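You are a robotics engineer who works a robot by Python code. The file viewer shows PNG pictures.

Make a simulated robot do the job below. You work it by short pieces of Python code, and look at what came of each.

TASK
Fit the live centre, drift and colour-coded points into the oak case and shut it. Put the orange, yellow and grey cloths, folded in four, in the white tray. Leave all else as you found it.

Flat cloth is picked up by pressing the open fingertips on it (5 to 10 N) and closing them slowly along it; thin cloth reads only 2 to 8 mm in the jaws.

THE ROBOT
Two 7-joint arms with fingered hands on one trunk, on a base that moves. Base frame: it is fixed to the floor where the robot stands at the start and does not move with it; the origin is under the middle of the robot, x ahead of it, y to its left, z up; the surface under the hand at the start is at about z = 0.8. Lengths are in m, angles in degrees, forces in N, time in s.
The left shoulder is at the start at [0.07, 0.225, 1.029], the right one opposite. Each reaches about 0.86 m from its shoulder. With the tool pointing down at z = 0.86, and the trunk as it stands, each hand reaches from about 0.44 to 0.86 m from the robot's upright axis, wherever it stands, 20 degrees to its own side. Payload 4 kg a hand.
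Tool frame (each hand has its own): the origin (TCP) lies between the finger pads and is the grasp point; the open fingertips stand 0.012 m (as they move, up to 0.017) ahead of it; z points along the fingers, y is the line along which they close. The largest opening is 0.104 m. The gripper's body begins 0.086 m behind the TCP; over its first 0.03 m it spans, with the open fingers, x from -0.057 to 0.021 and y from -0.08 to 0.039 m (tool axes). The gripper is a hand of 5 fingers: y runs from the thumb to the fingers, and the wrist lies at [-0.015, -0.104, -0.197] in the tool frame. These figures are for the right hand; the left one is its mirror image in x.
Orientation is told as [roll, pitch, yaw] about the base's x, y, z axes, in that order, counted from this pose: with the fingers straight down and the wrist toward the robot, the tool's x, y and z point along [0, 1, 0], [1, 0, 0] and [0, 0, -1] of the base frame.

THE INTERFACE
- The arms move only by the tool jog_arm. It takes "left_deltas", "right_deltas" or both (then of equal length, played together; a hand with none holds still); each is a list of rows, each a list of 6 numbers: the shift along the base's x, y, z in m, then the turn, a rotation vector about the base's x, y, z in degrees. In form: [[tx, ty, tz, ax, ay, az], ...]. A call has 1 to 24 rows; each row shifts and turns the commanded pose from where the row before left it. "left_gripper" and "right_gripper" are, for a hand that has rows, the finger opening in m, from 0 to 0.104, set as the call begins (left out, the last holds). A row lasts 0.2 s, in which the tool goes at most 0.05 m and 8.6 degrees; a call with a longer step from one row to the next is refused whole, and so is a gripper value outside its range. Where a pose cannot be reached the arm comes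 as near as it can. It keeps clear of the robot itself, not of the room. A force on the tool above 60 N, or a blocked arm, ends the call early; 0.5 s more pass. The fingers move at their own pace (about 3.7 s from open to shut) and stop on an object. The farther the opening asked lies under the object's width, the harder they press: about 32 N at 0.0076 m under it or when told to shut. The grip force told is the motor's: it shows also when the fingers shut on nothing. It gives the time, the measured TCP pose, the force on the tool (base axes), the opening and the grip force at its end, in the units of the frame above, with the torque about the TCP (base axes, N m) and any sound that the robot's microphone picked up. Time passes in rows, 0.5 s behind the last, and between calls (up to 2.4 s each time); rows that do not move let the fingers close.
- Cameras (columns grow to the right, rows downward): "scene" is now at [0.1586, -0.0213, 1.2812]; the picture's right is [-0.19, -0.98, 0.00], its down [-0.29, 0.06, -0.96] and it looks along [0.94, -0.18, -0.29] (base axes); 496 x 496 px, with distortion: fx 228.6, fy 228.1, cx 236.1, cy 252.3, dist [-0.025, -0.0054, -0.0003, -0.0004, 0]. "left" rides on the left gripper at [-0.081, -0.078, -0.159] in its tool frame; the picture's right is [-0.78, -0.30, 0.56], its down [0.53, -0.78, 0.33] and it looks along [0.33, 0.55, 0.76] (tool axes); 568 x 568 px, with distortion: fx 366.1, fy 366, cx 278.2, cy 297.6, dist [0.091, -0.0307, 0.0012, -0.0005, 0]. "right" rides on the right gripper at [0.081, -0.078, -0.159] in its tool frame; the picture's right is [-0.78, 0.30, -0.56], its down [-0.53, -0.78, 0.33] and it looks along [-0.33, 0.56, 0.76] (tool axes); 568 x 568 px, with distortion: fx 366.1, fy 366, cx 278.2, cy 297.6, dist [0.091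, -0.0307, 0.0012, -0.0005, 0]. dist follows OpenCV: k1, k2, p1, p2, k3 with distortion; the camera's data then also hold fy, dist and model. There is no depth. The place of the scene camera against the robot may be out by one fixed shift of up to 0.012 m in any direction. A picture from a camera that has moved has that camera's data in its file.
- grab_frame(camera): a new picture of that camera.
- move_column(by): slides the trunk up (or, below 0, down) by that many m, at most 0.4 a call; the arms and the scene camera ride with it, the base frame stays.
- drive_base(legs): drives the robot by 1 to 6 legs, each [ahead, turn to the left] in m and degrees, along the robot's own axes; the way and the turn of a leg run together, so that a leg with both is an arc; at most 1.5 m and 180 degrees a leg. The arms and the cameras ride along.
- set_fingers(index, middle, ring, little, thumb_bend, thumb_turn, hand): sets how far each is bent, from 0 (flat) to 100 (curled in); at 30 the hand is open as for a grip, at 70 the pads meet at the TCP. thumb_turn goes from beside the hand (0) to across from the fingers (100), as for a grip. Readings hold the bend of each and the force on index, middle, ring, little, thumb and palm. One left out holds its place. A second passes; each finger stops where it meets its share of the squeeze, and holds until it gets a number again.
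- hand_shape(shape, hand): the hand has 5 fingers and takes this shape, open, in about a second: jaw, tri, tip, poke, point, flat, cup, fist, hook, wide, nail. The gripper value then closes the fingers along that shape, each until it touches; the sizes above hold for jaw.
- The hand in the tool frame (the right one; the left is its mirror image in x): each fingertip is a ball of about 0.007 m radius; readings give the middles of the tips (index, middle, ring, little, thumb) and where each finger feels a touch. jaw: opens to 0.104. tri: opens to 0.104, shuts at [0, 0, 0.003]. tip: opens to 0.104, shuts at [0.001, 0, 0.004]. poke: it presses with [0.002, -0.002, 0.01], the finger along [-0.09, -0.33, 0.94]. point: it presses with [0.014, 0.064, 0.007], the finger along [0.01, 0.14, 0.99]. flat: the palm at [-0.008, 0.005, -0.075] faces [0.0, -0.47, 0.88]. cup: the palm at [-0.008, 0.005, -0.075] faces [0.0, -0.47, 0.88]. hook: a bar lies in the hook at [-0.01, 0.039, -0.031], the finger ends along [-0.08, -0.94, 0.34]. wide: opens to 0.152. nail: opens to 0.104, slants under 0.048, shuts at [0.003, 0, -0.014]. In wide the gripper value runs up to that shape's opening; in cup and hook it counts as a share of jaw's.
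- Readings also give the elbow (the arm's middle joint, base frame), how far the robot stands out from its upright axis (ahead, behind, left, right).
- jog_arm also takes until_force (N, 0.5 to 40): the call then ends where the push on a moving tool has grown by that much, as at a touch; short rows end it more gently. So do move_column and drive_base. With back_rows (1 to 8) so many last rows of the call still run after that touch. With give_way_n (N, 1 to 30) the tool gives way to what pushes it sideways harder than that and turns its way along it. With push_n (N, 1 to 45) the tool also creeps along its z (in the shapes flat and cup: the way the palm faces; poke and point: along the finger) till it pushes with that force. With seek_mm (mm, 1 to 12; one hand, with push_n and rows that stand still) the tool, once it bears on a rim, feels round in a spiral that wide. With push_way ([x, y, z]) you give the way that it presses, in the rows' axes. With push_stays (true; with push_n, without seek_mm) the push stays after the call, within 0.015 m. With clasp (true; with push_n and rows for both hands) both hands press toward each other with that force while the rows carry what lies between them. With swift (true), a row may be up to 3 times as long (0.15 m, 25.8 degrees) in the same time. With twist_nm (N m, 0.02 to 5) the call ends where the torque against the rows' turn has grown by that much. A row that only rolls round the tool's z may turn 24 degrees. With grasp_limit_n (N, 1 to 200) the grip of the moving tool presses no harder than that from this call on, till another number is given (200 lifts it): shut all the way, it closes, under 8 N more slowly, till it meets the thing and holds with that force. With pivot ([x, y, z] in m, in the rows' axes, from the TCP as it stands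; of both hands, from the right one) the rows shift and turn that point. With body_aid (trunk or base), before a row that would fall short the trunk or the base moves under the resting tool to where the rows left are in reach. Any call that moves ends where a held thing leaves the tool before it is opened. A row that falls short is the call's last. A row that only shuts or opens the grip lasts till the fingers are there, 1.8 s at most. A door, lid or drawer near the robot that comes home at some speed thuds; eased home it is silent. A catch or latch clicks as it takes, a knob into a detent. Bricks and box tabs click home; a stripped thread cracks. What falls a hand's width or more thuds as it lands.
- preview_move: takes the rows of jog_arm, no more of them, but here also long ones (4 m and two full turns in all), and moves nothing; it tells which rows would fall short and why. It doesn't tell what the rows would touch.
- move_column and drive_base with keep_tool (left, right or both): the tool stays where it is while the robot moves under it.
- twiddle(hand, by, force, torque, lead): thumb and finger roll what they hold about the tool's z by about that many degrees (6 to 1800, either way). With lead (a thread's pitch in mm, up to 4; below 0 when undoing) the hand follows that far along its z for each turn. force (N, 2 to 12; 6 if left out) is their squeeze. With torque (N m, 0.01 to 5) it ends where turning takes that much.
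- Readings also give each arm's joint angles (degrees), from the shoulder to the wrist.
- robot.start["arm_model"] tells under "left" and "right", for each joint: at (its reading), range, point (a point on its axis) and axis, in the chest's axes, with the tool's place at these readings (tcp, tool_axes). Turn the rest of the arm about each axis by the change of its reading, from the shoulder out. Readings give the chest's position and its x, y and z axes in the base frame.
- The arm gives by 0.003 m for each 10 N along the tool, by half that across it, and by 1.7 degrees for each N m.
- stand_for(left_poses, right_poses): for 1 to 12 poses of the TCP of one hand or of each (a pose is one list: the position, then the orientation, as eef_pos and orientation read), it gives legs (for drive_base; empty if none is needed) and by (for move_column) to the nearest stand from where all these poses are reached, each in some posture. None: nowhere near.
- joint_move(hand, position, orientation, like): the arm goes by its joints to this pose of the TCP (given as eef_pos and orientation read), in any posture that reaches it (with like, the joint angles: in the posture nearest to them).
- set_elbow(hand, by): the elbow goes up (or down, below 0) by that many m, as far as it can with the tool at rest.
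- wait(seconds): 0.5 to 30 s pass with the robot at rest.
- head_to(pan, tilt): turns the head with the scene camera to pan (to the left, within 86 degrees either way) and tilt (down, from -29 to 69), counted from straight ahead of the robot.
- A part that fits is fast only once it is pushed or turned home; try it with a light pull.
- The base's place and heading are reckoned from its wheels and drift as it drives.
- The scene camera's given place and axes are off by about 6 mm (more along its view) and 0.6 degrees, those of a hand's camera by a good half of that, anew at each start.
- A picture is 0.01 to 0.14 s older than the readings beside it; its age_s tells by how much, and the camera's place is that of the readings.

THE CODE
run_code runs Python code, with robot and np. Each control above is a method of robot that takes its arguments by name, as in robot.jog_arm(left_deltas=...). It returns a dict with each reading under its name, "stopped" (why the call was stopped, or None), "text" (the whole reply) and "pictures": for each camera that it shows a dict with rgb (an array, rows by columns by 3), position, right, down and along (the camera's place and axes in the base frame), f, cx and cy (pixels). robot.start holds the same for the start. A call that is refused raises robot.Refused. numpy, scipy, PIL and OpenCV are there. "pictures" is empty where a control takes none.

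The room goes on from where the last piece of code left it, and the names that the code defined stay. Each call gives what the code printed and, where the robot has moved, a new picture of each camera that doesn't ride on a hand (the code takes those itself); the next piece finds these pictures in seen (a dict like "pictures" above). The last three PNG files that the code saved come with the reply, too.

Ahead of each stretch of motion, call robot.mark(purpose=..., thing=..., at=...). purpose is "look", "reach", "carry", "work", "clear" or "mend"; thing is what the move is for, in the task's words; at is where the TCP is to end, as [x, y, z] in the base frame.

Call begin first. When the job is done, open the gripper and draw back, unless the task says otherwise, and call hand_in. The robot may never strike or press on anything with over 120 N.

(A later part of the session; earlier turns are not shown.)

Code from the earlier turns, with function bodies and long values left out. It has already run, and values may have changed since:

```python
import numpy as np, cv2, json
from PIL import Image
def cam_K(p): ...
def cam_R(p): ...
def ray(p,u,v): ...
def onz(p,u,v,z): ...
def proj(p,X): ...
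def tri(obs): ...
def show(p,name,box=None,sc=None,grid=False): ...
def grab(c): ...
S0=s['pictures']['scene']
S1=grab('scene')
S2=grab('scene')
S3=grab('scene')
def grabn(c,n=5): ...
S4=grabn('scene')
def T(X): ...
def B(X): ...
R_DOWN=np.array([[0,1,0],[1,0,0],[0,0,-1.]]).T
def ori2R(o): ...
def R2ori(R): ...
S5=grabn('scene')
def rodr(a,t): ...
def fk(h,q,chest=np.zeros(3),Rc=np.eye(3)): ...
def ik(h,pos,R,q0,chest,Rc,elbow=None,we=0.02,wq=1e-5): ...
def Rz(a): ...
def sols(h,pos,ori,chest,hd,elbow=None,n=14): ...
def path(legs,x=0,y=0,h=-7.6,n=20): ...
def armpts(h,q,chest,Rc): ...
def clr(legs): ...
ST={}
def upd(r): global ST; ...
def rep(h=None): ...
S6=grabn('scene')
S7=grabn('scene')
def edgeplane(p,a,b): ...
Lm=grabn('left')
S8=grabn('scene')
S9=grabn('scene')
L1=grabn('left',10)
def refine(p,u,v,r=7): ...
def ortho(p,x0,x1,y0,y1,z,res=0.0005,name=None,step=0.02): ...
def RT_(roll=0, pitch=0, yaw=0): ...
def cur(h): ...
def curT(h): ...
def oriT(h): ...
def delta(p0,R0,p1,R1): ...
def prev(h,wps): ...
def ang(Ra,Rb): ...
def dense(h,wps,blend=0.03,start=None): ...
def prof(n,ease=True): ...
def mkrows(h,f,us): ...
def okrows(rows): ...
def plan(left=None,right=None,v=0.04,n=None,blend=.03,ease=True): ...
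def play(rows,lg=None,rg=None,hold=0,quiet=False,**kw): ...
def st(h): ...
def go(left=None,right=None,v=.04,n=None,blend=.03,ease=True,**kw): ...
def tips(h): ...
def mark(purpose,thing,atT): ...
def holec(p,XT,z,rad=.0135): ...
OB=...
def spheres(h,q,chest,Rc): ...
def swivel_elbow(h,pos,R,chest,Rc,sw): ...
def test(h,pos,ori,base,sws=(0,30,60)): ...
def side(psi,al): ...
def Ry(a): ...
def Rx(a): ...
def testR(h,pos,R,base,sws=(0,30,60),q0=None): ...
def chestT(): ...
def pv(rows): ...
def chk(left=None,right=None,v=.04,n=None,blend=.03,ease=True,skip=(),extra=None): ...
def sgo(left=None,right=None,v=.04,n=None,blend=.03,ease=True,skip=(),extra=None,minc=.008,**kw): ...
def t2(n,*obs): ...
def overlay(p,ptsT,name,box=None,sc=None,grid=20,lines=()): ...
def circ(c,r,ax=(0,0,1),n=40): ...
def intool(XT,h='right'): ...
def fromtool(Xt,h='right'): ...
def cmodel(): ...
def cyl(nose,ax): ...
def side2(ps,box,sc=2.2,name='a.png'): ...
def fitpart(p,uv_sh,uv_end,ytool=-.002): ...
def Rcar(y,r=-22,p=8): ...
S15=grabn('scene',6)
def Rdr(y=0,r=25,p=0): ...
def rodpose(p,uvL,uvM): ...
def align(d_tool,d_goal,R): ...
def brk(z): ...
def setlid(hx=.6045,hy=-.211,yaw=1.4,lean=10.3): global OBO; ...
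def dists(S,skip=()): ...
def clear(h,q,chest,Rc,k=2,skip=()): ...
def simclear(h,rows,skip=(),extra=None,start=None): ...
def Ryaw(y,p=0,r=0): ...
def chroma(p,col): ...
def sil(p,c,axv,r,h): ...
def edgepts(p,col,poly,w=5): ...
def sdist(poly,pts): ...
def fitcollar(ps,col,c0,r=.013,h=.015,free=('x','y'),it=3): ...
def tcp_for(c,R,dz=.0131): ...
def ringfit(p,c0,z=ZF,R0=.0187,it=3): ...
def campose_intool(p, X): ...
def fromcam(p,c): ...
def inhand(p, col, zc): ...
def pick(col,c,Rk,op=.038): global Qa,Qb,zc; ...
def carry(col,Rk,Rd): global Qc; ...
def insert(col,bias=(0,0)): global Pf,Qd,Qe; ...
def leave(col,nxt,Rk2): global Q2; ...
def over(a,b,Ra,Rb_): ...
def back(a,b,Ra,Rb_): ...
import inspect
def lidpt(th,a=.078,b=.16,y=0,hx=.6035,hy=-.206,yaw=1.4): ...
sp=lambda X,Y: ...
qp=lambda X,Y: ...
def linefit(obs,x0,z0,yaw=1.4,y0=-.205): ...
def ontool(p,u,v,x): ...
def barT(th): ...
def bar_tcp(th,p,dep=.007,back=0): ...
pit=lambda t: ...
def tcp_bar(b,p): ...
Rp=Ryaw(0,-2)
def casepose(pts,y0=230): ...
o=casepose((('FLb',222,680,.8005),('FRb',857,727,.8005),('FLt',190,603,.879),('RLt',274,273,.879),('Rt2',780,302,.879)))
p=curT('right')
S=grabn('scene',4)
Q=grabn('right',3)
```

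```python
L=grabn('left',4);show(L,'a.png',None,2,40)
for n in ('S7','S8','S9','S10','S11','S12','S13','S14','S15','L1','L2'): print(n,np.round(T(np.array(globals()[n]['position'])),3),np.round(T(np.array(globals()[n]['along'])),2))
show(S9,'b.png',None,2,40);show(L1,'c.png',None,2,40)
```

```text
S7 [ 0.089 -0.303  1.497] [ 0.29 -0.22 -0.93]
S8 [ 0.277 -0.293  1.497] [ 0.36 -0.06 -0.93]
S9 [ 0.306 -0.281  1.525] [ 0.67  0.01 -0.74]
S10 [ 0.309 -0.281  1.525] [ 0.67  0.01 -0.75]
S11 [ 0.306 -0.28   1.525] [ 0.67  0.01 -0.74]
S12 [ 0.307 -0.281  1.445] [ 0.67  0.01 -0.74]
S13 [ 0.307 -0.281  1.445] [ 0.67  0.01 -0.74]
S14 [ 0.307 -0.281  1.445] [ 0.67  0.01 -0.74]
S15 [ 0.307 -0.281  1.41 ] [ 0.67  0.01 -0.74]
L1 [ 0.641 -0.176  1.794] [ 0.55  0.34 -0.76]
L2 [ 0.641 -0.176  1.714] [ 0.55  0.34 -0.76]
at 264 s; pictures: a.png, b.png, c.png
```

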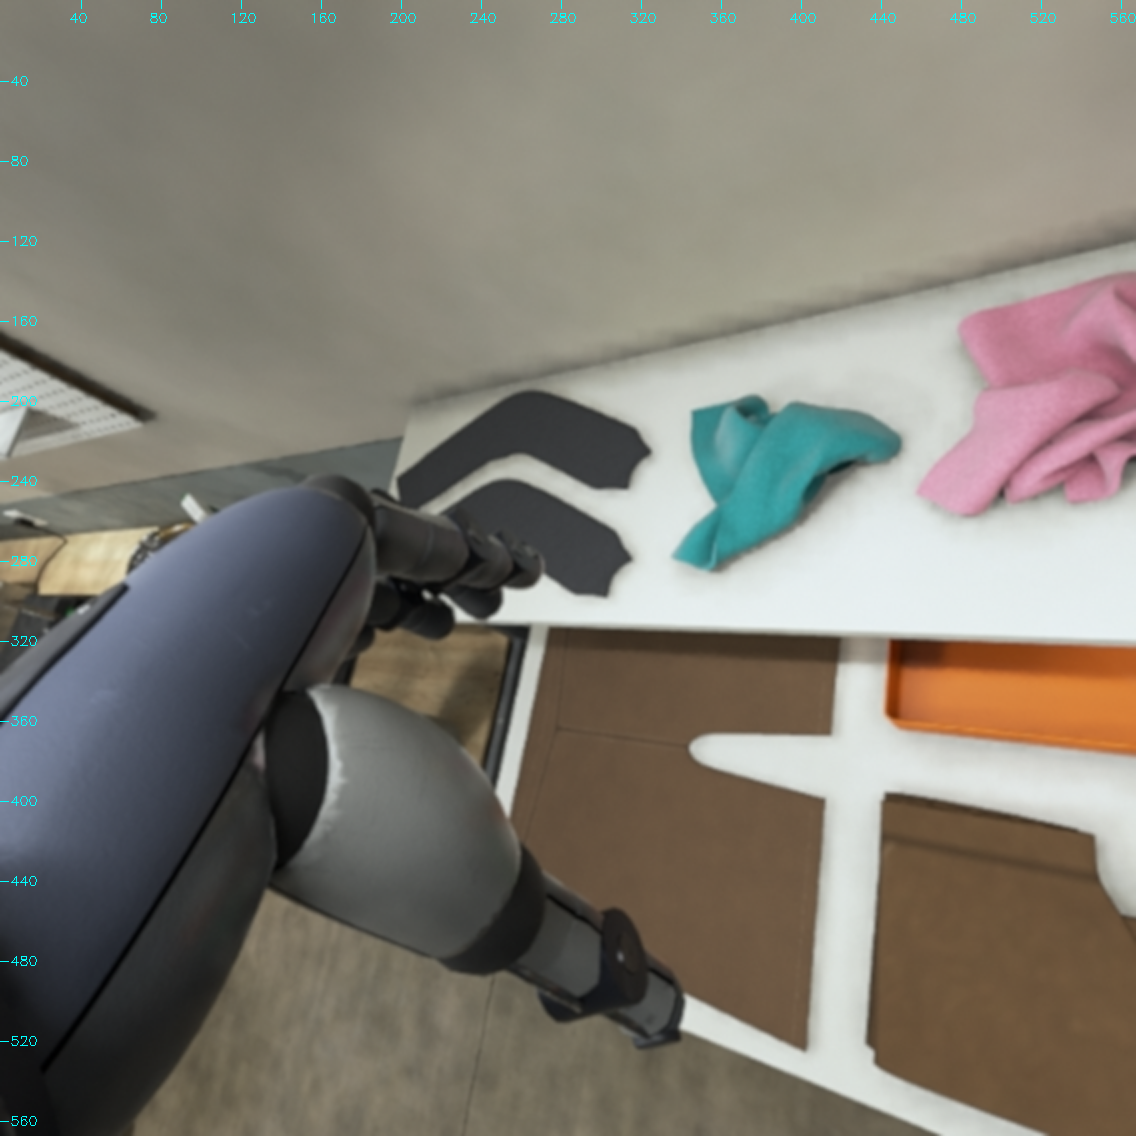

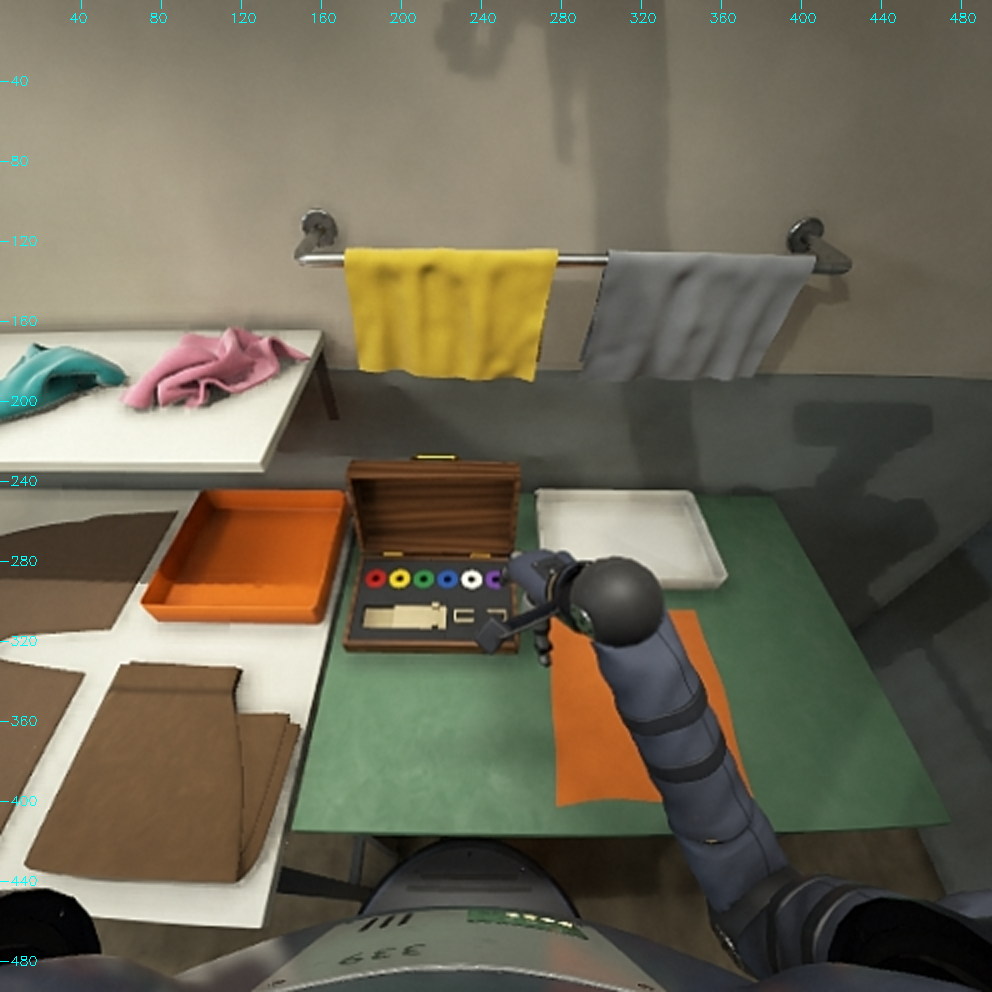

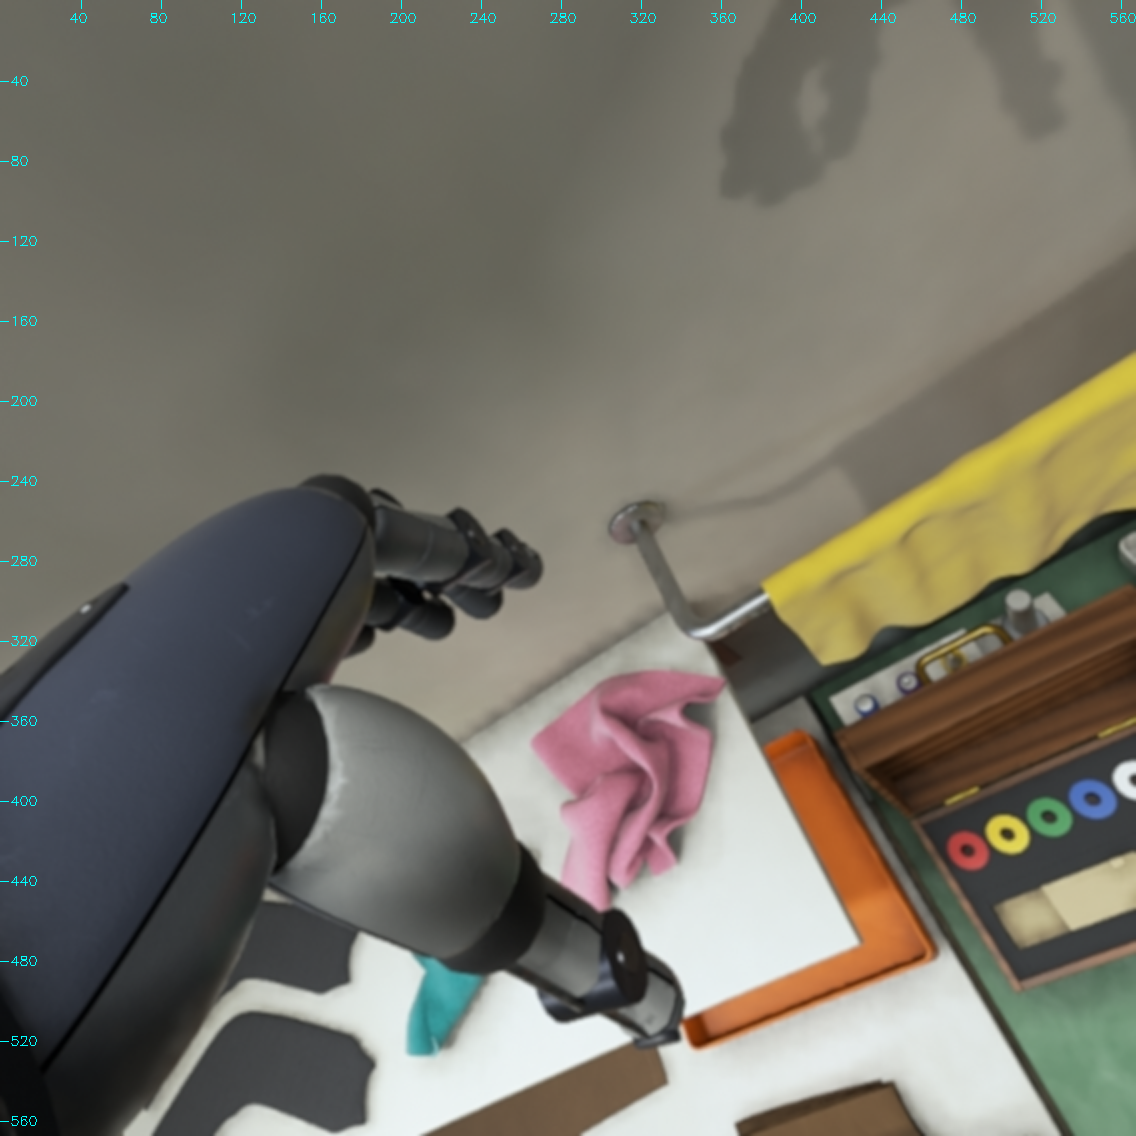

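```python
for n in ('S0','S1','S2','S3','S4','S5','S6','L0','Lm','R2','R3','R4','R5','R6','R7','R8','R9','R10','R11','R12'): print(n,np.round(T(np.array(globals()[n]['position'])),3),np.round(T(np.array(globals()[n]['along'])),2))
def mont(ps,name,sz=560,cols=2):
    ims=[cv2.resize(p['rgb'] if isinstance(p,dict) else p,(sz,sz),interpolation=cv2.INTER_CUBIC) for p in ps]
    while len(ims)%cols: ims.append(np.zeros_like(ims[0]))
    Image.fromarray(np.vstack([np.hstack(ims[i:i+cols]) for i in range(0,len(ims),cols)])).save(name)
mont([S0,S1,S2,S3],'a.png',600);mont([S4,S5,S6,S7],'b.png',600)
```

```text
S0 [ 0.154 -0.042  1.281] [ 0.91 -0.31 -0.29]
S1 [0.139 0.05  1.256] [ 0.73  0.47 -0.5 ]
S2 [0.072 0.101 1.276] [ 0.19  0.92 -0.34]
S3 [ 0.043 -0.116  1.276] [-0.06 -0.94 -0.34]
S4 [ 0.152 -0.039  1.26 ] [ 0.84 -0.27 -0.47]
S5 [ 0.109 -0.025  1.197] [ 0.35 -0.11 -0.93]
S6 [ 0.11  -0.025  1.497] [ 0.35 -0.11 -0.93]
L0 [0.486 0.037 1.494] [ 0.59  0.26 -0.76]
Lm [ 0.464 -0.372  1.794] [ 0.64  0.05 -0.76]
R2 [ 0.55  -0.14   1.026] [ 0.69 -0.33 -0.65]
R3 [ 0.347 -0.139  0.975] [ 0.69 -0.33 -0.64]
R4 [ 0.359 -0.18   1.083] [ 0.68 -0.3  -0.67]
R5 [ 0.738 -0.482  1.188] [ 0.67  0.21 -0.71]
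R6 [ 0.737 -0.481  1.107] [ 0.67  0.21 -0.71]
R7 [ 0.793 -0.391  1.022] [ 0.75  0.29 -0.6 ]
R8 [ 0.81  -0.359  1.008] [ 0.74  0.29 -0.6 ]
R9 [ 0.737 -0.394  1.102] [ 0.72  0.16 -0.68]
R10 [ 0.737 -0.394  1.102] [ 0.72  0.16 -0.68]
R11 [ 0.734 -0.36   1.116] [ 0.4   0.12 -0.91]
R12 [ 0.752 -0.44   1.048] [-0.1   0.5  -0.86]
at 264 s; pictures: a.png, b.png
```

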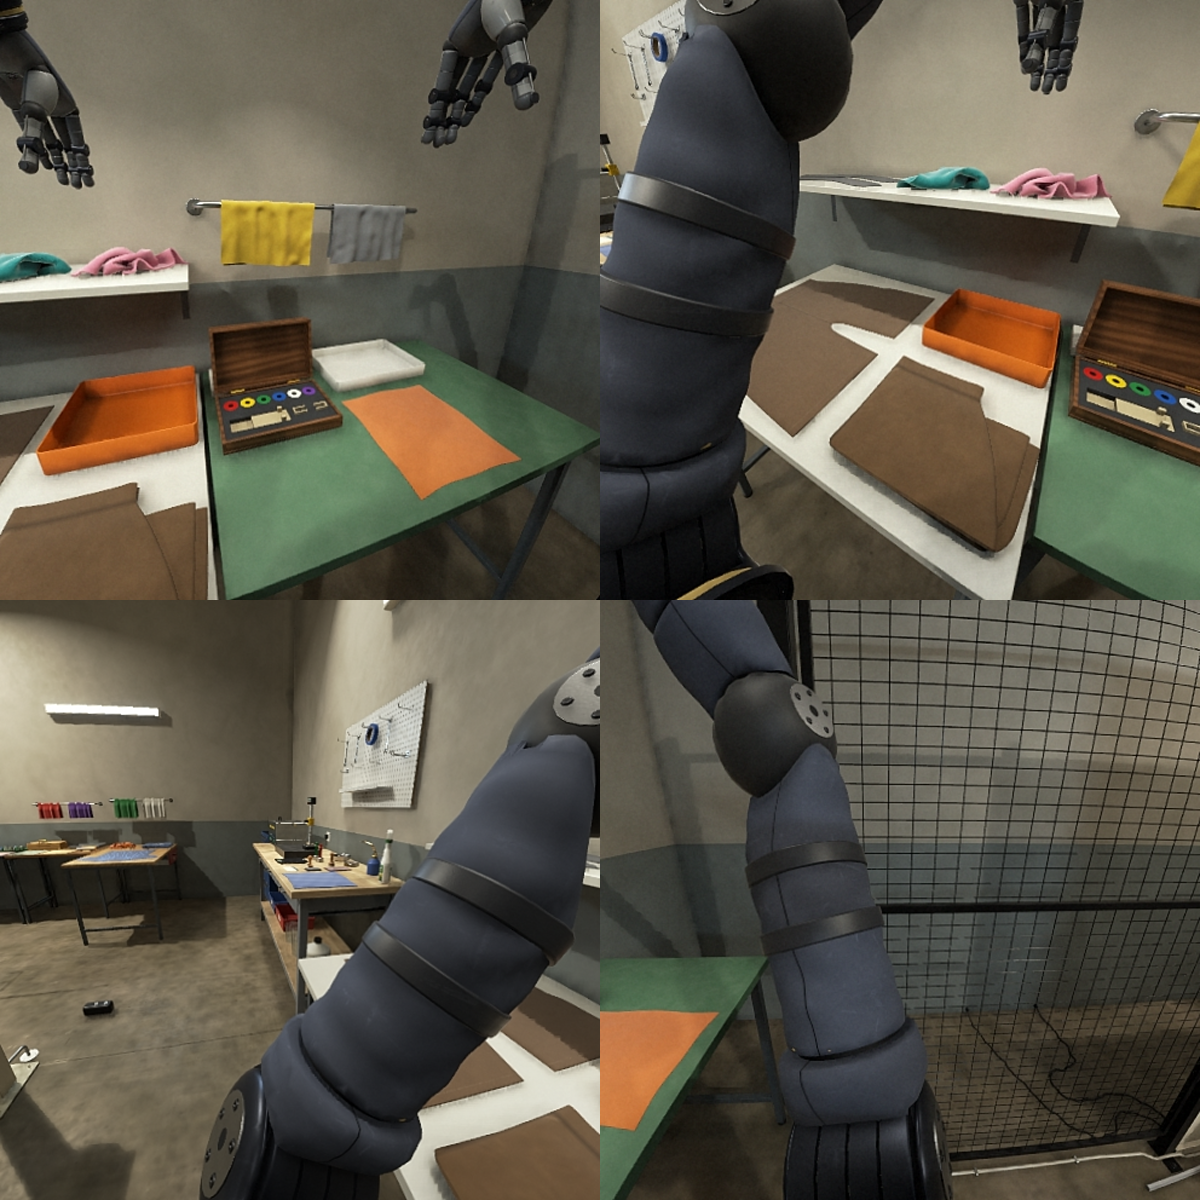

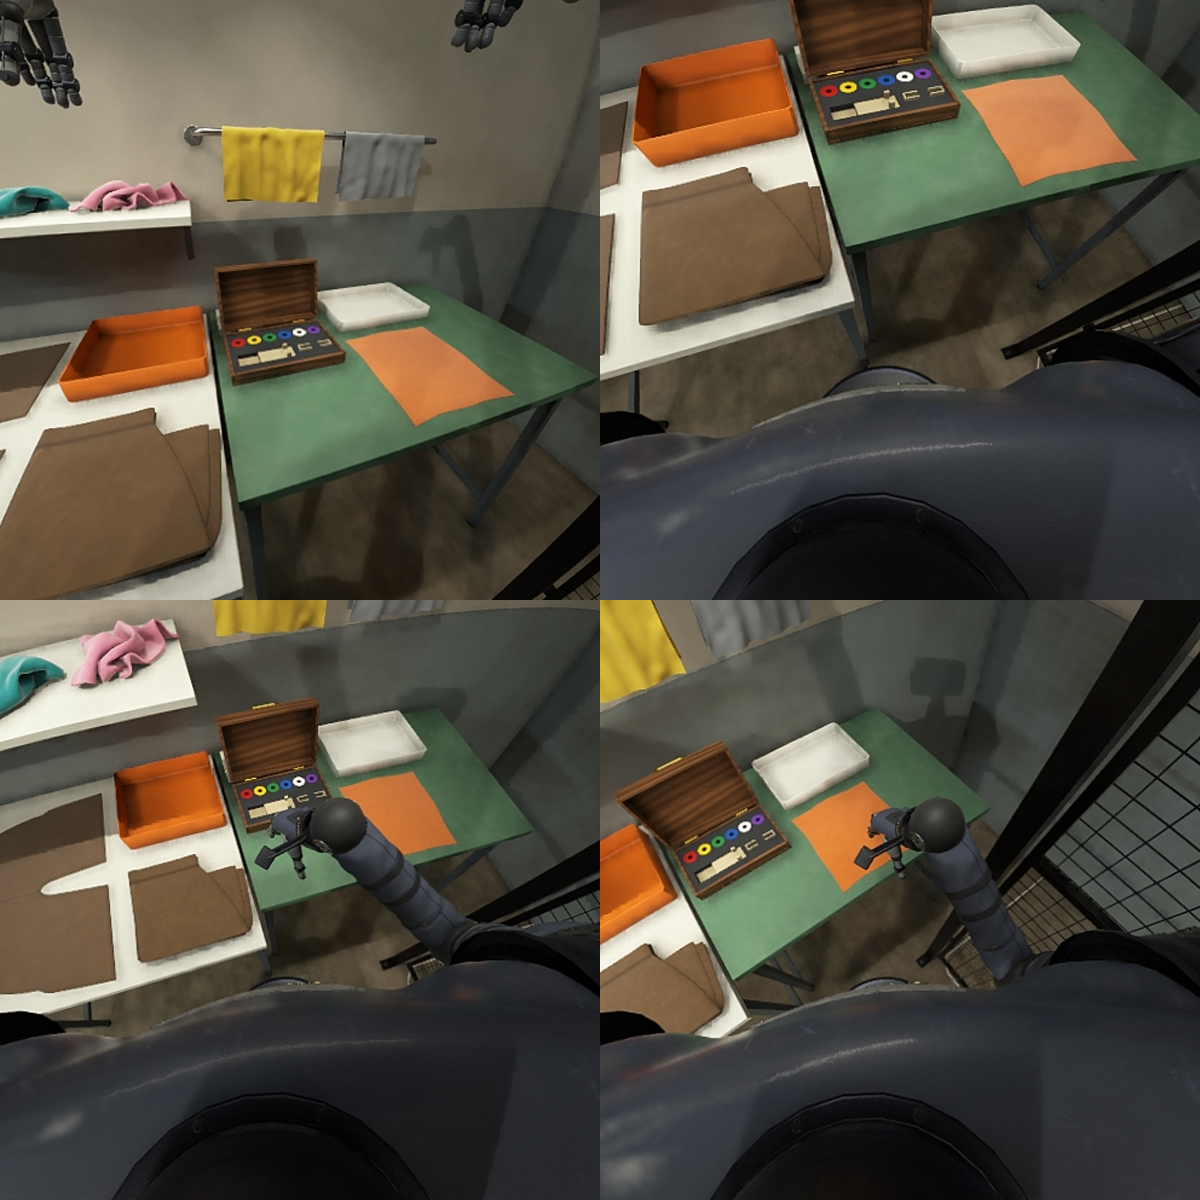

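```python
def cropT(p,ptsT,pad=12,w=600):
    uv=proj(p,B(np.array(ptsT)));x0,y0=np.maximum(0,uv.min(0)-pad).astype(int);x1,y1=np.minimum(p['rgb'].shape[1],uv.max(0)+pad).astype(int)
    im=np.ascontiguousarray(p['rgb'][y0:y1,x0:x1]);s=w/im.shape[1];return cv2.resize(im,None,fx=s,fy=s,interpolation=cv2.INTER_CUBIC)
box=[[.89,-.03,1.35],[.89,-.78,1.35],[.89,-.03,1.12],[.89,-.78,1.12]]
Image.fromarray(np.vstack([cropT(p,box,w=1200) for p in (S0,S4,S15)])).save('a.png')
Image.fromarray(np.vstack([cropT(p,box,w=1200) for p in (Lm,S)])).save('b.png')
ortho(S5,.36,1.02,-.85,-.3,.8015,.0006,'c.png',.04)
```

```text
at 264 s; pictures: a.png, c.png
```

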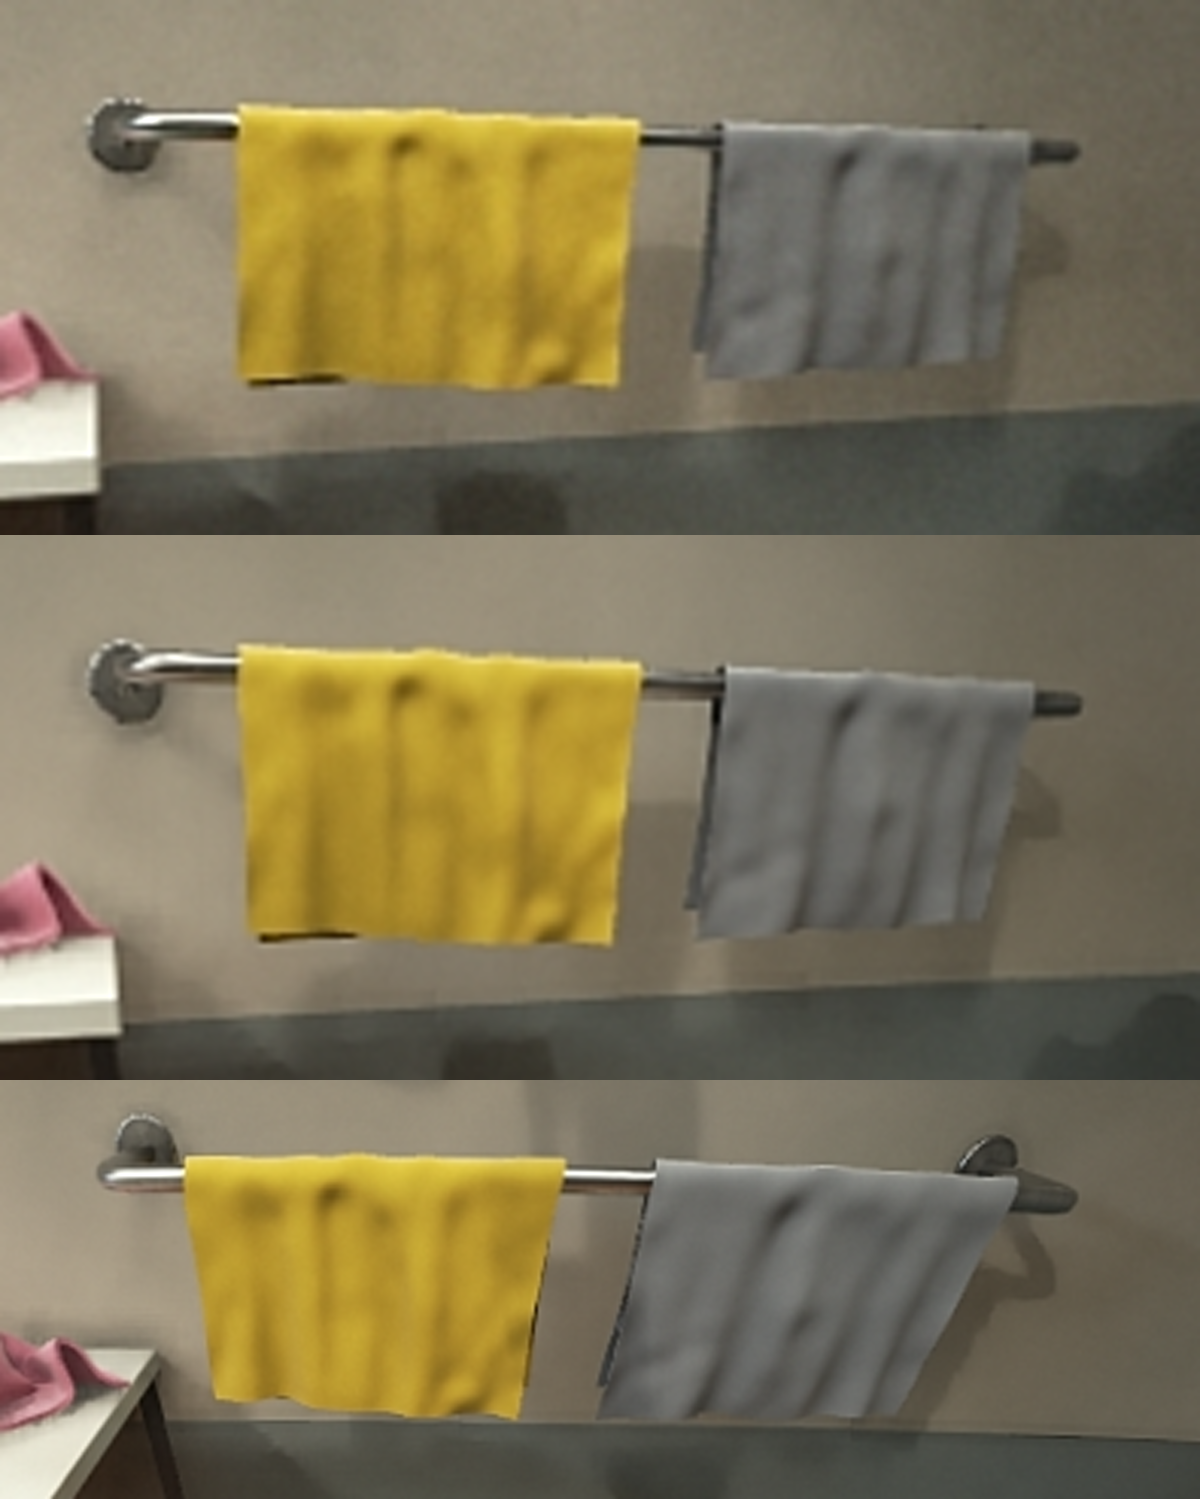

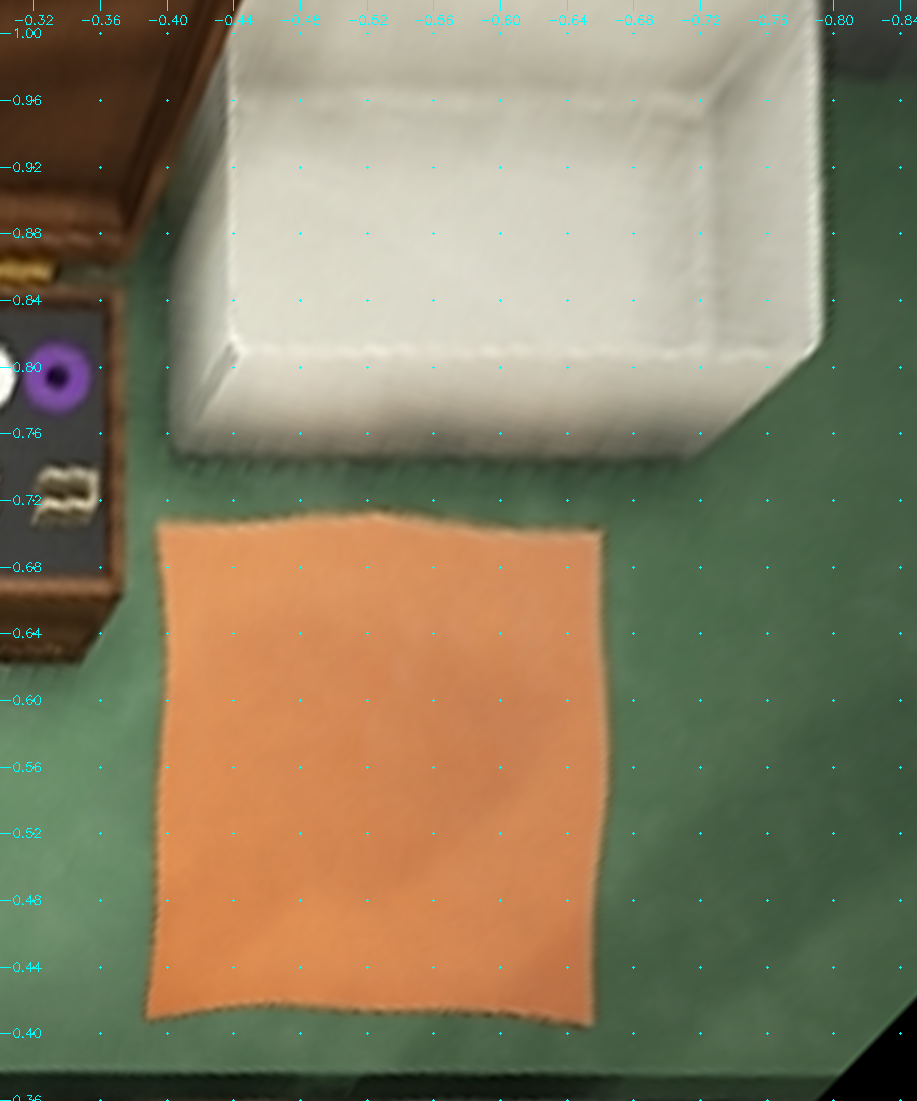

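```python
def fakecam(posT,ori):
    R=RT_(*ori);p=B(posT);c=dict(Q);pq,Rq=cur('right')
    M=R@Rq.T;c['position']=p+M@(np.array(Q['position'])-pq)
    for k in ('right','down','along'): c[k]=M@np.array(Q[k])
    return c
F1=fakecam([.4637,-.194,.9478],[.1,21.6,2]);F2=fakecam([.4935,-.1908,.9013],[.1,38.2,1.2]);F3=fakecam([.4384,-.1936,.9085],[.2,18,1.4])
b0=np.array([.163,-.284,0]);toR=lambda X:np.round(Rz(-35.7)@(X-b0),3)
print(T([.1985,-.2607,0]))
for z in (.2,.25,.3):
    print(z,[toR(T(onz(F1,u/2,v/2,z))) for u,v in ((435,945),(380,1060),(293,968),(90,1018))],[toR(T(onz(F2,u/2,v/2,z))) for u,v in ((18,780),(90,930),(180,975))])
# post foot and legs again
ortho(S7,-.1,.5,-.85,-.3,0.0,.0007,'a.png',.05);show(S8,'b.png',None,2,40)
```

```text
[ 0.1628 -0.2844  0.    ]
0.2 [array([-0.092, -0.258,  0.2  ]), array([-0.208, -0.189,  0.2  ]), array([-0.079, -0.093,  0.2  ]), array([-0.08,  0.1 ,  0.2 ])] [array([0.006, 0.285, 0.2  ]), array([-0.184,  0.232,  0.2  ]), array([-0.261,  0.144,  0.2  ])]
0.25 [array([-0.069, -0.245,  0.25 ]), array([-0.179, -0.18 ,  0.25 ]), array([-0.057, -0.089,  0.25 ]), array([-0.058,  0.093,  0.25 ])] [array([0.029, 0.265, 0.25 ]), array([-0.151,  0.215,  0.25 ]), array([-0.223,  0.132,  0.25 ])]
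0.3 [array([-0.046, -0.233,  0.3  ]), array([-0.15 , -0.172,  0.3  ]), array([-0.035, -0.086,  0.3  ]), array([-0.036,  0.086,  0.3  ])] [array([0.051, 0.244, 0.3  ]), array([-0.118,  0.198,  0.3  ]), array([-0.185,  0.12 ,  0.3  ])]
at 264 s; pictures: a.png, b.png
```

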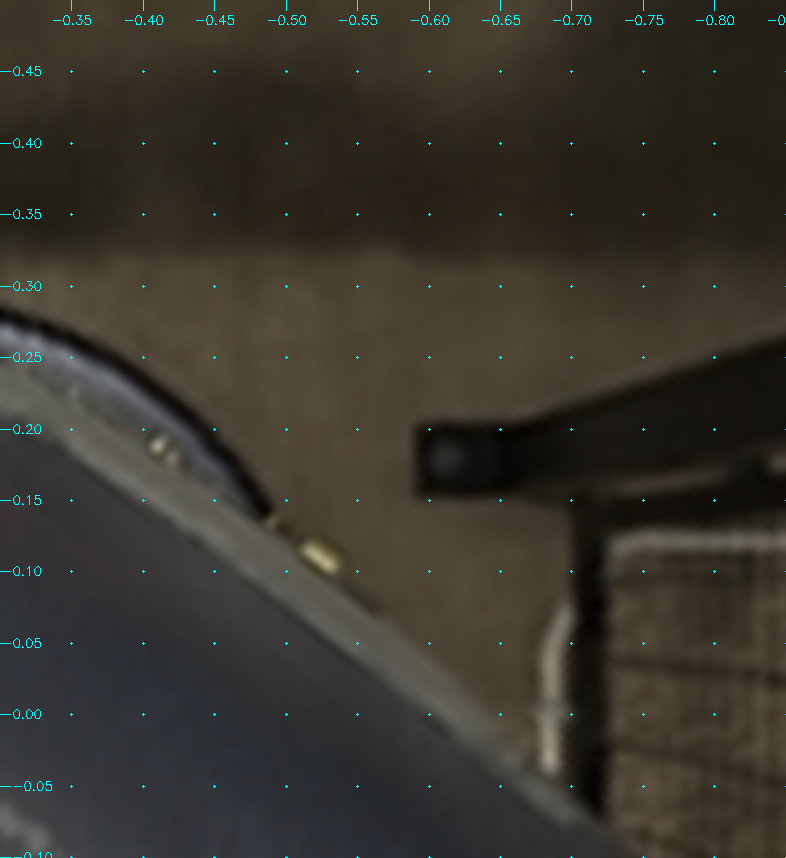

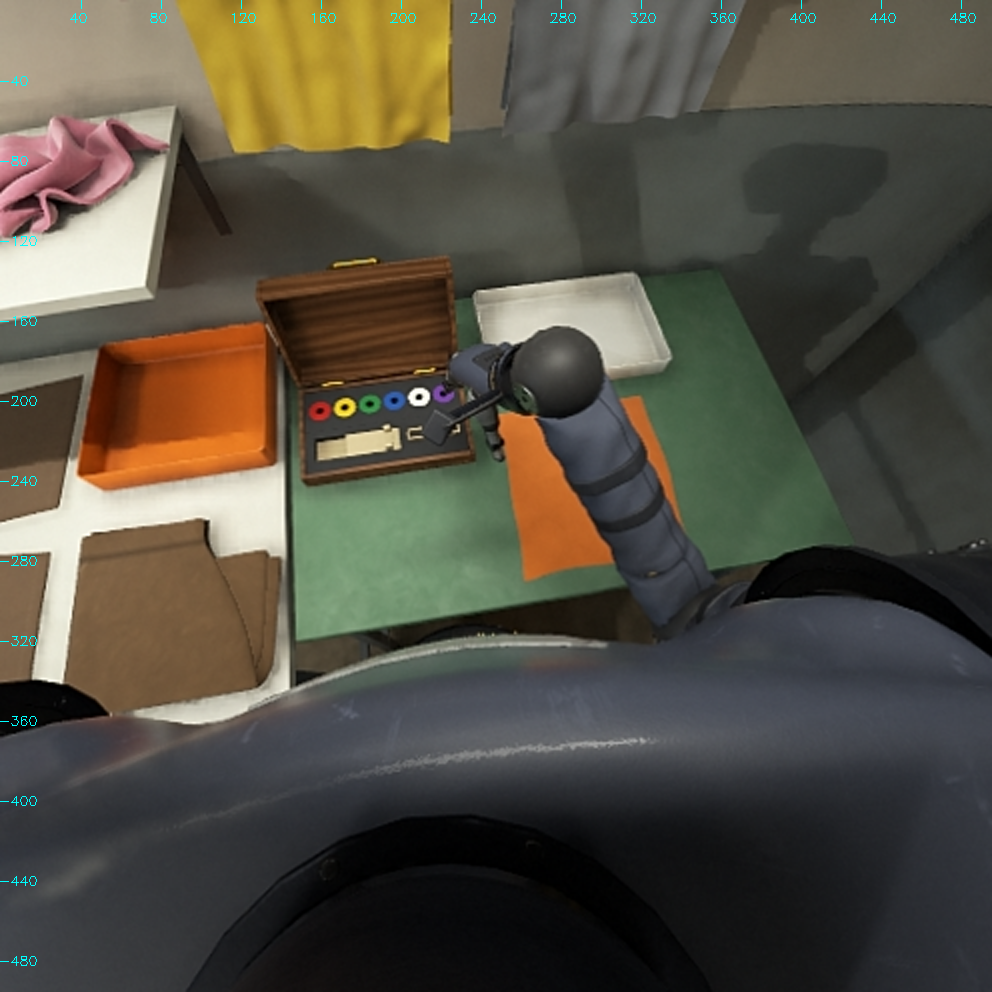

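```python
OBO={};OB['case']=([.615,-.35,.8],[.80,-.06,.882]);OB['chandle']=([.62,-.255,.8],[.645,-.16,.915])
def RyT(y,p=0,r=0): return Rz(y)@Ry(p)@Rx(r)@R_DOWN
def testS(h,pos,R,base,sws=(45,80,110)):
    chest=np.array([base[0],base[1],base[3]]);Rc=Rz(base[2]);pos=np.array(pos);o=[]
    for sw in sws:
        E,d=swivel_elbow(h,pos,R,chest,Rc,sw);best=None
        for q7 in (-20,90):
            q,e,P=ik(h,pos,R,[50,30,-20-sw*.8,90,20,-80,q7],chest,Rc,elbow=E,we=.1);e+=np.linalg.norm(P[3]-E)*.1
            if best is None or e<best[1]: best=q,e,P
        q,e,P=best;c=clear(h,q,chest,Rc,k=1,skip=('table','wtray','cloths','rail'))[0]
        o.append('sw%d e%.3f %s %s %.3f'%(sw,e,np.round(q).astype(int).tolist(),c[1],c[0]))
    W=Rc.T@(pos+R@np.array([.015 if h=='left' else -.015,-.104,-.197])-chest)
    print(h[0],pos,'d %.2f W'%d,np.round(W,2),' | '.join(o))
for base in ((.24,-.30,0,1.33),(.24,-.30,8,1.33),(.20,-.30,5,1.33)):
    print(base)
    testS('right',[.68,-.63,.81],RyT(0),base);testS('right',[.56,-.62,.82],RyT(0,-10),base);testS('right',[.56,-.62,.82],RyT(-20,-10),base)
    testS('left',[.68,-.43,.81],RyT(0),base);testS('left',[.56,-.41,.82],RyT(0,-10),base);testS('left',[.56,-.41,.82],RyT(-25,-10),base)
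    testS('right',[.63,-.62,.81],RyT(90),base);testS('right',[.63,-.38,.82],RyT(90,-20),base);testS('left',[.63,-.40,.81],RyT(-90),base)
```

```text
(0.24, -0.3, 0, 1.33)
r [ 0.68 -0.63  0.81] d 0.44 W [ 0.34 -0.34 -0.32] sw45 e0.000 [-12, 30, -5, 102, 20, -50, 13] post 0.006 | sw80 e0.000 [1, 55, -37, 102, 15, -41, 51] post 0.051 | sw110 e0.000 [42, 65, -93, 102, 3, -37, 89] post 0.080
r [ 0.56 -0.62  0.82] d 0.37 W [ 0.18 -0.34 -0.33] sw45 e0.000 [-39, 13, 13, 117, 25, -33, -9] post -0.003 | sw80 e0.000 [-41, 42, -7, 117, -11, -29, 51] post -0.061 | sw110 e0.000 [-26, 65, -36, 117, -33, -40, 95] post 0.012
r [ 0.56 -0.62  0.82] d 0.36 W [ 0.19 -0.29 -0.33] sw45 e0.000 [-39, 21, -2, 119, -20, -42, 51] post -0.038 | sw80 e0.000 [-30, 49, -26, 119, -29, -55, 89] post -0.028 | sw110 e0.000 [6, 66, -74, 119, -28, -68, 115] post 0.051
l [ 0.68 -0.43  0.81] d 0.54 W [ 0.34 -0.12 -0.32] sw45 e0.000 [35, -4, -84, 73, -2, -77, 85] case 0.024 | sw80 e0.000 [55, -7, -111, 73, 20, -74, 106] case 0.024 | sw110 e0.000 [70, -16, -133, 73, 38, -65, 123] case 0.024
l [ 0.56 -0.41  0.82] d 0.48 W [ 0.18 -0.09 -0.33] sw45 e0.000 [31, 0, -103, 91, -15, -95, 103] case 0.045 | sw80 e0.000 [53, -10, -127, 91, 11, -96, 128] case 0.045 | sw110 e0.001 [67, -23, -142, 91, 30, -89, 146] case 0.045
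l [ 0.56 -0.41  0.82] d 0.45 W [ 0.2  -0.04 -0.33] sw45 e0.000 [30, 11, -99, 99, -19, -73, 82] case 0.035 | sw80 e0.000 [54, 1, -126, 99, -3, -78, 109] case 0.035 | sw110 e0.000 [69, -15, -144, 99, 10, -77, 133] case 0.035
r [ 0.63 -0.62  0.81] d 0.51 W [ 0.4  -0.42 -0.32] sw45 e0.000 [2, 33, -2, 83, 70, -87, -95] post 0.062 | sw80 e0.000 [12, 54, -37, 83, 95, -63, -92] post 0.068 | sw110 e0.000 [45, 63, -88, 83, 122, -44, -100] post 0.083
r [ 0.63 -0.38  0.82] d 0.49 W [ 0.4  -0.25 -0.36] sw45 e0.000 [9, 29, -33, 87, 87, -62, -84] case 0.022 | sw80 e0.000 [31, 43, -73, 87, 117, -38, -90] case 0.022 | sw110 e0.000 [59, 42, -114, 87, -14, 24, 57] case 0.022
l [ 0.63 -0.4   0.81] d 0.52 W [ 0.4   0.   -0.32] sw45 e0.000 [32, 11, -69, 80, 55, -53, -37] case 0.001 | sw80 e0.000 [54, 13, -101, 80, 69, -32, -21] case 0.001 | sw110 e0.000 [71, 5, -128, 80, 79, -13, -6] case 0.001
(0.24, -0.3, 8, 1.33)
r [ 0.68 -0.63  0.81] d 0.42 W [ 0.28 -0.39 -0.32] sw45 e0.000 [-22, 25, 10, 105, 22, -49, 8] post 0.004 | sw80 e0.000 [-21, 52, -14, 105, 14, -40, 47] post 0.061 | sw110 e0.000 [8, 71, -59, 105, 0, -36, 87] post 0.101
r [ 0.56 -0.62  0.82] d 0.37 W [ 0.13 -0.36 -0.33] sw45 e0.000 [-42, -1, 27, 118, 38, -35, -29] post 0.037 | sw80 e0.000 [-51, 26, 9, 118, 1, -24, 32] post -0.061 | sw110 e0.000 [-51, 51, -8, 118, -34, -32, 87] post -0.007
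r [ 0.56 -0.62  0.82] d 0.35 W [ 0.14 -0.31 -0.33] sw45 e0.000 [-45, 6, 13, 121, -12, -34, 35] post 0.018 | sw80 e0.000 [-47, 35, -6, 121, -31, -47, 80] post -0.059 | sw110 e0.000 [-36, 59, -30, 121, -34, -61, 108] post 0.040
l [ 0.68 -0.43  0.81] d 0.56 W [ 0.32 -0.16 -0.32] sw45 e0.000 [36, -12, -88, 65, -1, -73, 82] case 0.024 | sw80 e0.000 [54, -15, -113, 66, 21, -69, 102] case 0.024 | sw110 e0.001 [67, -23, -133, 66, 38, -62, 116] case 0.024
l [ 0.56 -0.41  0.82] d 0.49 W [ 0.17 -0.12 -0.33] sw45 e0.000 [31, -5, -106, 88, -15, -90, 99] case 0.045 | sw80 e0.000 [52, -15, -128, 88, 10, -92, 124] case 0.045 | sw110 e0.005 [61, -23, -138, 88, 22, -88, 135] case 0.044
l [ 0.56 -0.41  0.82] d 0.46 W [ 0.2  -0.07 -0.33] sw45 e0.000 [31, 6, -101, 95, -17, -69, 78] case 0.035 | sw80 e0.000 [54, -4, -126, 95, -3, -74, 105] case 0.035 | sw110 e0.000 [69, -20, -144, 95, 10, -72, 129] case 0.035
r [ 0.63 -0.62  0.81] d 0.49 W [ 0.34 -0.48 -0.32] sw45 e0.000 [-9, 31, 13, 87, 69, -89, -97] post 0.074 | sw80 e0.000 [-9, 54, -14, 87, 93, -65, -93] post 0.086 | sw110 e0.000 [17, 71, -59, 87, 119, -44, -100] post 0.107
r [ 0.63 -0.38  0.82] d 0.47 W [ 0.37 -0.3  -0.36] sw45 e0.000 [-2, 30, -19, 92, 86, -63, -84] case 0.022 | sw80 e0.000 [17, 49, -57, 92, 113, -37, -90] case 0.022 | sw110 e0.000 [50, 53, -105, 92, -17, 22, 57] case 0.022
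l [ 0.63 -0.4   0.81] d 0.54 W [ 0.4  -0.05 -0.32] sw45 e0.000 [35, 3, -74, 73, 59, -53, -42] case 0.001 | sw80 e0.000 [55, 3, -104, 73, 78, -33, -31] case 0.001 | sw110 e0.000 [70, -5, -129, 73, 103, -15, -31] case 0.001
(0.2, -0.3, 5, 1.33)
r [ 0.68 -0.63  0.81] d 0.45 W [ 0.34 -0.38 -0.32] sw45 e0.000 [-11, 30, 0, 98, 22, -50, 12] post 0.005 | sw80 e0.000 [-1, 55, -31, 98, 18, -40, 49] post 0.039 | sw110 e0.000 [38, 67, -86, 98, 7, -35, 87] post 0.067
r [ 0.56 -0.62  0.82] d 0.38 W [ 0.19 -0.35 -0.33] sw45 e0.000 [-37, 13, 15, 115, 23, -34, -5] post -0.013 | sw80 e0.000 [-40, 42, -4, 115, -9, -30, 53] post -0.061 | sw110 e0.000 [-27, 65, -32, 115, -30, -39, 97] post 0.006
r [ 0.56 -0.62  0.82] d 0.37 W [ 0.2  -0.31 -0.33] sw45 e0.000 [-37, 20, 2, 117, -17, -43, 50] post -0.038 | sw80 e0.000 [-31, 48, -21, 117, -26, -55, 88] post -0.035 | sw110 e0.000 [1, 67, -66, 117, -25, -66, 115] post 0.038
l [ 0.68 -0.43  0.81] d 0.57 W [ 0.36 -0.15 -0.32] sw45 e0.000 [38, -12, -83, 60, 0, -69, 79] case 0.024 | sw80 e0.000 [55, -13, -110, 60, 22, -65, 98] case 0.024 | sw110 e0.000 [68, -21, -132, 60, 41, -57, 113] case 0.024
l [ 0.56 -0.41  0.82] d 0.50 W [ 0.21 -0.11 -0.33] sw45 e0.000 [32, -2, -99, 86, -15, -87, 96] case 0.045 | sw80 e0.000 [53, -11, -123, 86, 9, -88, 120] case 0.045 | sw110 e0.001 [67, -23, -140, 86, 27, -82, 139] case 0.045
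l [ 0.56 -0.41  0.82] d 0.47 W [ 0.24 -0.06 -0.33] sw45 e0.000 [30, 7, -94, 93, -15, -65, 74] case 0.035 | sw80 e0.000 [54, 0, -121, 93, -2, -69, 102] case 0.035 | sw110 e0.000 [70, -14, -141, 93, 9, -68, 126] case 0.035
r [ 0.63 -0.62  0.81] d 0.52 W [ 0.41 -0.46 -0.32] sw45 e0.000 [3, 34, 1, 78, 71, -87, -96] post 0.056 | sw80 e0.000 [11, 54, -32, 78, 97, -64, -94] post 0.058 | sw110 e0.000 [41, 64, -83, 78, 125, -46, -102] post 0.072
r [ 0.63 -0.38  0.82] d 0.51 W [ 0.42 -0.28 -0.36] sw45 e0.000 [9, 29, -27, 83, 89, -64, -85] case 0.022 | sw80 e0.000 [29, 44, -66, 83, 119, -41, -93] case 0.022 | sw110 e0.000 [56, 45, -109, 83, -14, 28, 59] case 0.022
l [ 0.63 -0.4   0.81] d 0.56 W [ 0.44 -0.03 -0.32] sw45 e0.000 [37, 2, -70, 66, 62, -53, -47] case 0.001 | sw80 e0.000 [55, 4, -100, 66, 86, -34, -40] case 0.001 | sw110 e0.000 [70, -2, -126, 66, 118, -18, -47] case 0.001
at 264 s; pictures: none, as the robot has not moved
```

```python
mark('reach','white tray and orange cloth',[.574,-.465,.95])
r=upd(robot.drive_base(legs=[[0,-35.7],[.078,0]]));print(r['stopped'],[l for l in r['text'].split('\n') if 'bump' in l or 'sound' in l.lower() or 'crawl' in l])
r=upd(robot.head_to(pan=-18,tilt=52))
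rep();print(chestT());st('right');st('left')
S=grabn('scene',4);Q=grabn('right',3);L=grabn('left',3)
show(S,'a.png',None,2,40);show(Q,'b.png',None,2,40)
```

```text
stopped in leg 2: the robot was blocked (the scanner: something stands in the base's way); the commanded pose is now the measured one []
left pos [0.7714, 0.0098, 1.6158] ori [0.0, 0.4, 8.8] F [0.1, -0.8, 0.3] open 0.1037 gf 0.0 q [147.9, 7.1, -117.0, 22.6, 119.9, -100.8, 13.4] el [0.462, 0.031, 1.581]
right pos [0.6014, -0.383, 0.9501] ori [-0.2, 0.4, -17.1] F [0.4, -0.5, -0.3] open 0.0101 gf 0.1 q [73.4, 43.9, -119.1, 143.9, 23.0, -103.5, 133.0] el [0.618, -0.642, 1.226]
t 270.7 stopped None base [0.2479, -0.2515, 8.2] chest [0.2491, -0.2519, 1.3069] out [0.63, 0.27, 0.32, 0.52]
(array([ 0.2141, -0.2823,  1.3069]), array([[ 0.9998, -0.0183,  0.0001],
       [ 0.0183,  0.9998, -0.0001],
       [-0.0001,  0.0001,  1.    ]]))
R T [ 0.5463 -0.4582  0.9501] ori [ -0.2   0.4 -24.6] F [ 0.3 -0.5 -0.3] op 0.0101 gf 0.1 ff [0.1, 0.0, 0.0, 0.0, 0.0, 0.0] el [ 0.529 -0.717  1.226] q [73, 44, -119, 144, 23, -104, 133]
L T [ 0.7661 -0.091   1.6158] ori [0.  0.4 1.3] F [-0.  -0.8  0.3] op 0.1037 gf 0.0 ff [0.0, 0.0, 0.1, 0.0, 0.0, 0.0] el [ 0.462 -0.03   1.581] q [148, 7, -117, 23, 120, -101, 13]
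at 271 s; pictures: scene, a.png, b.png
```

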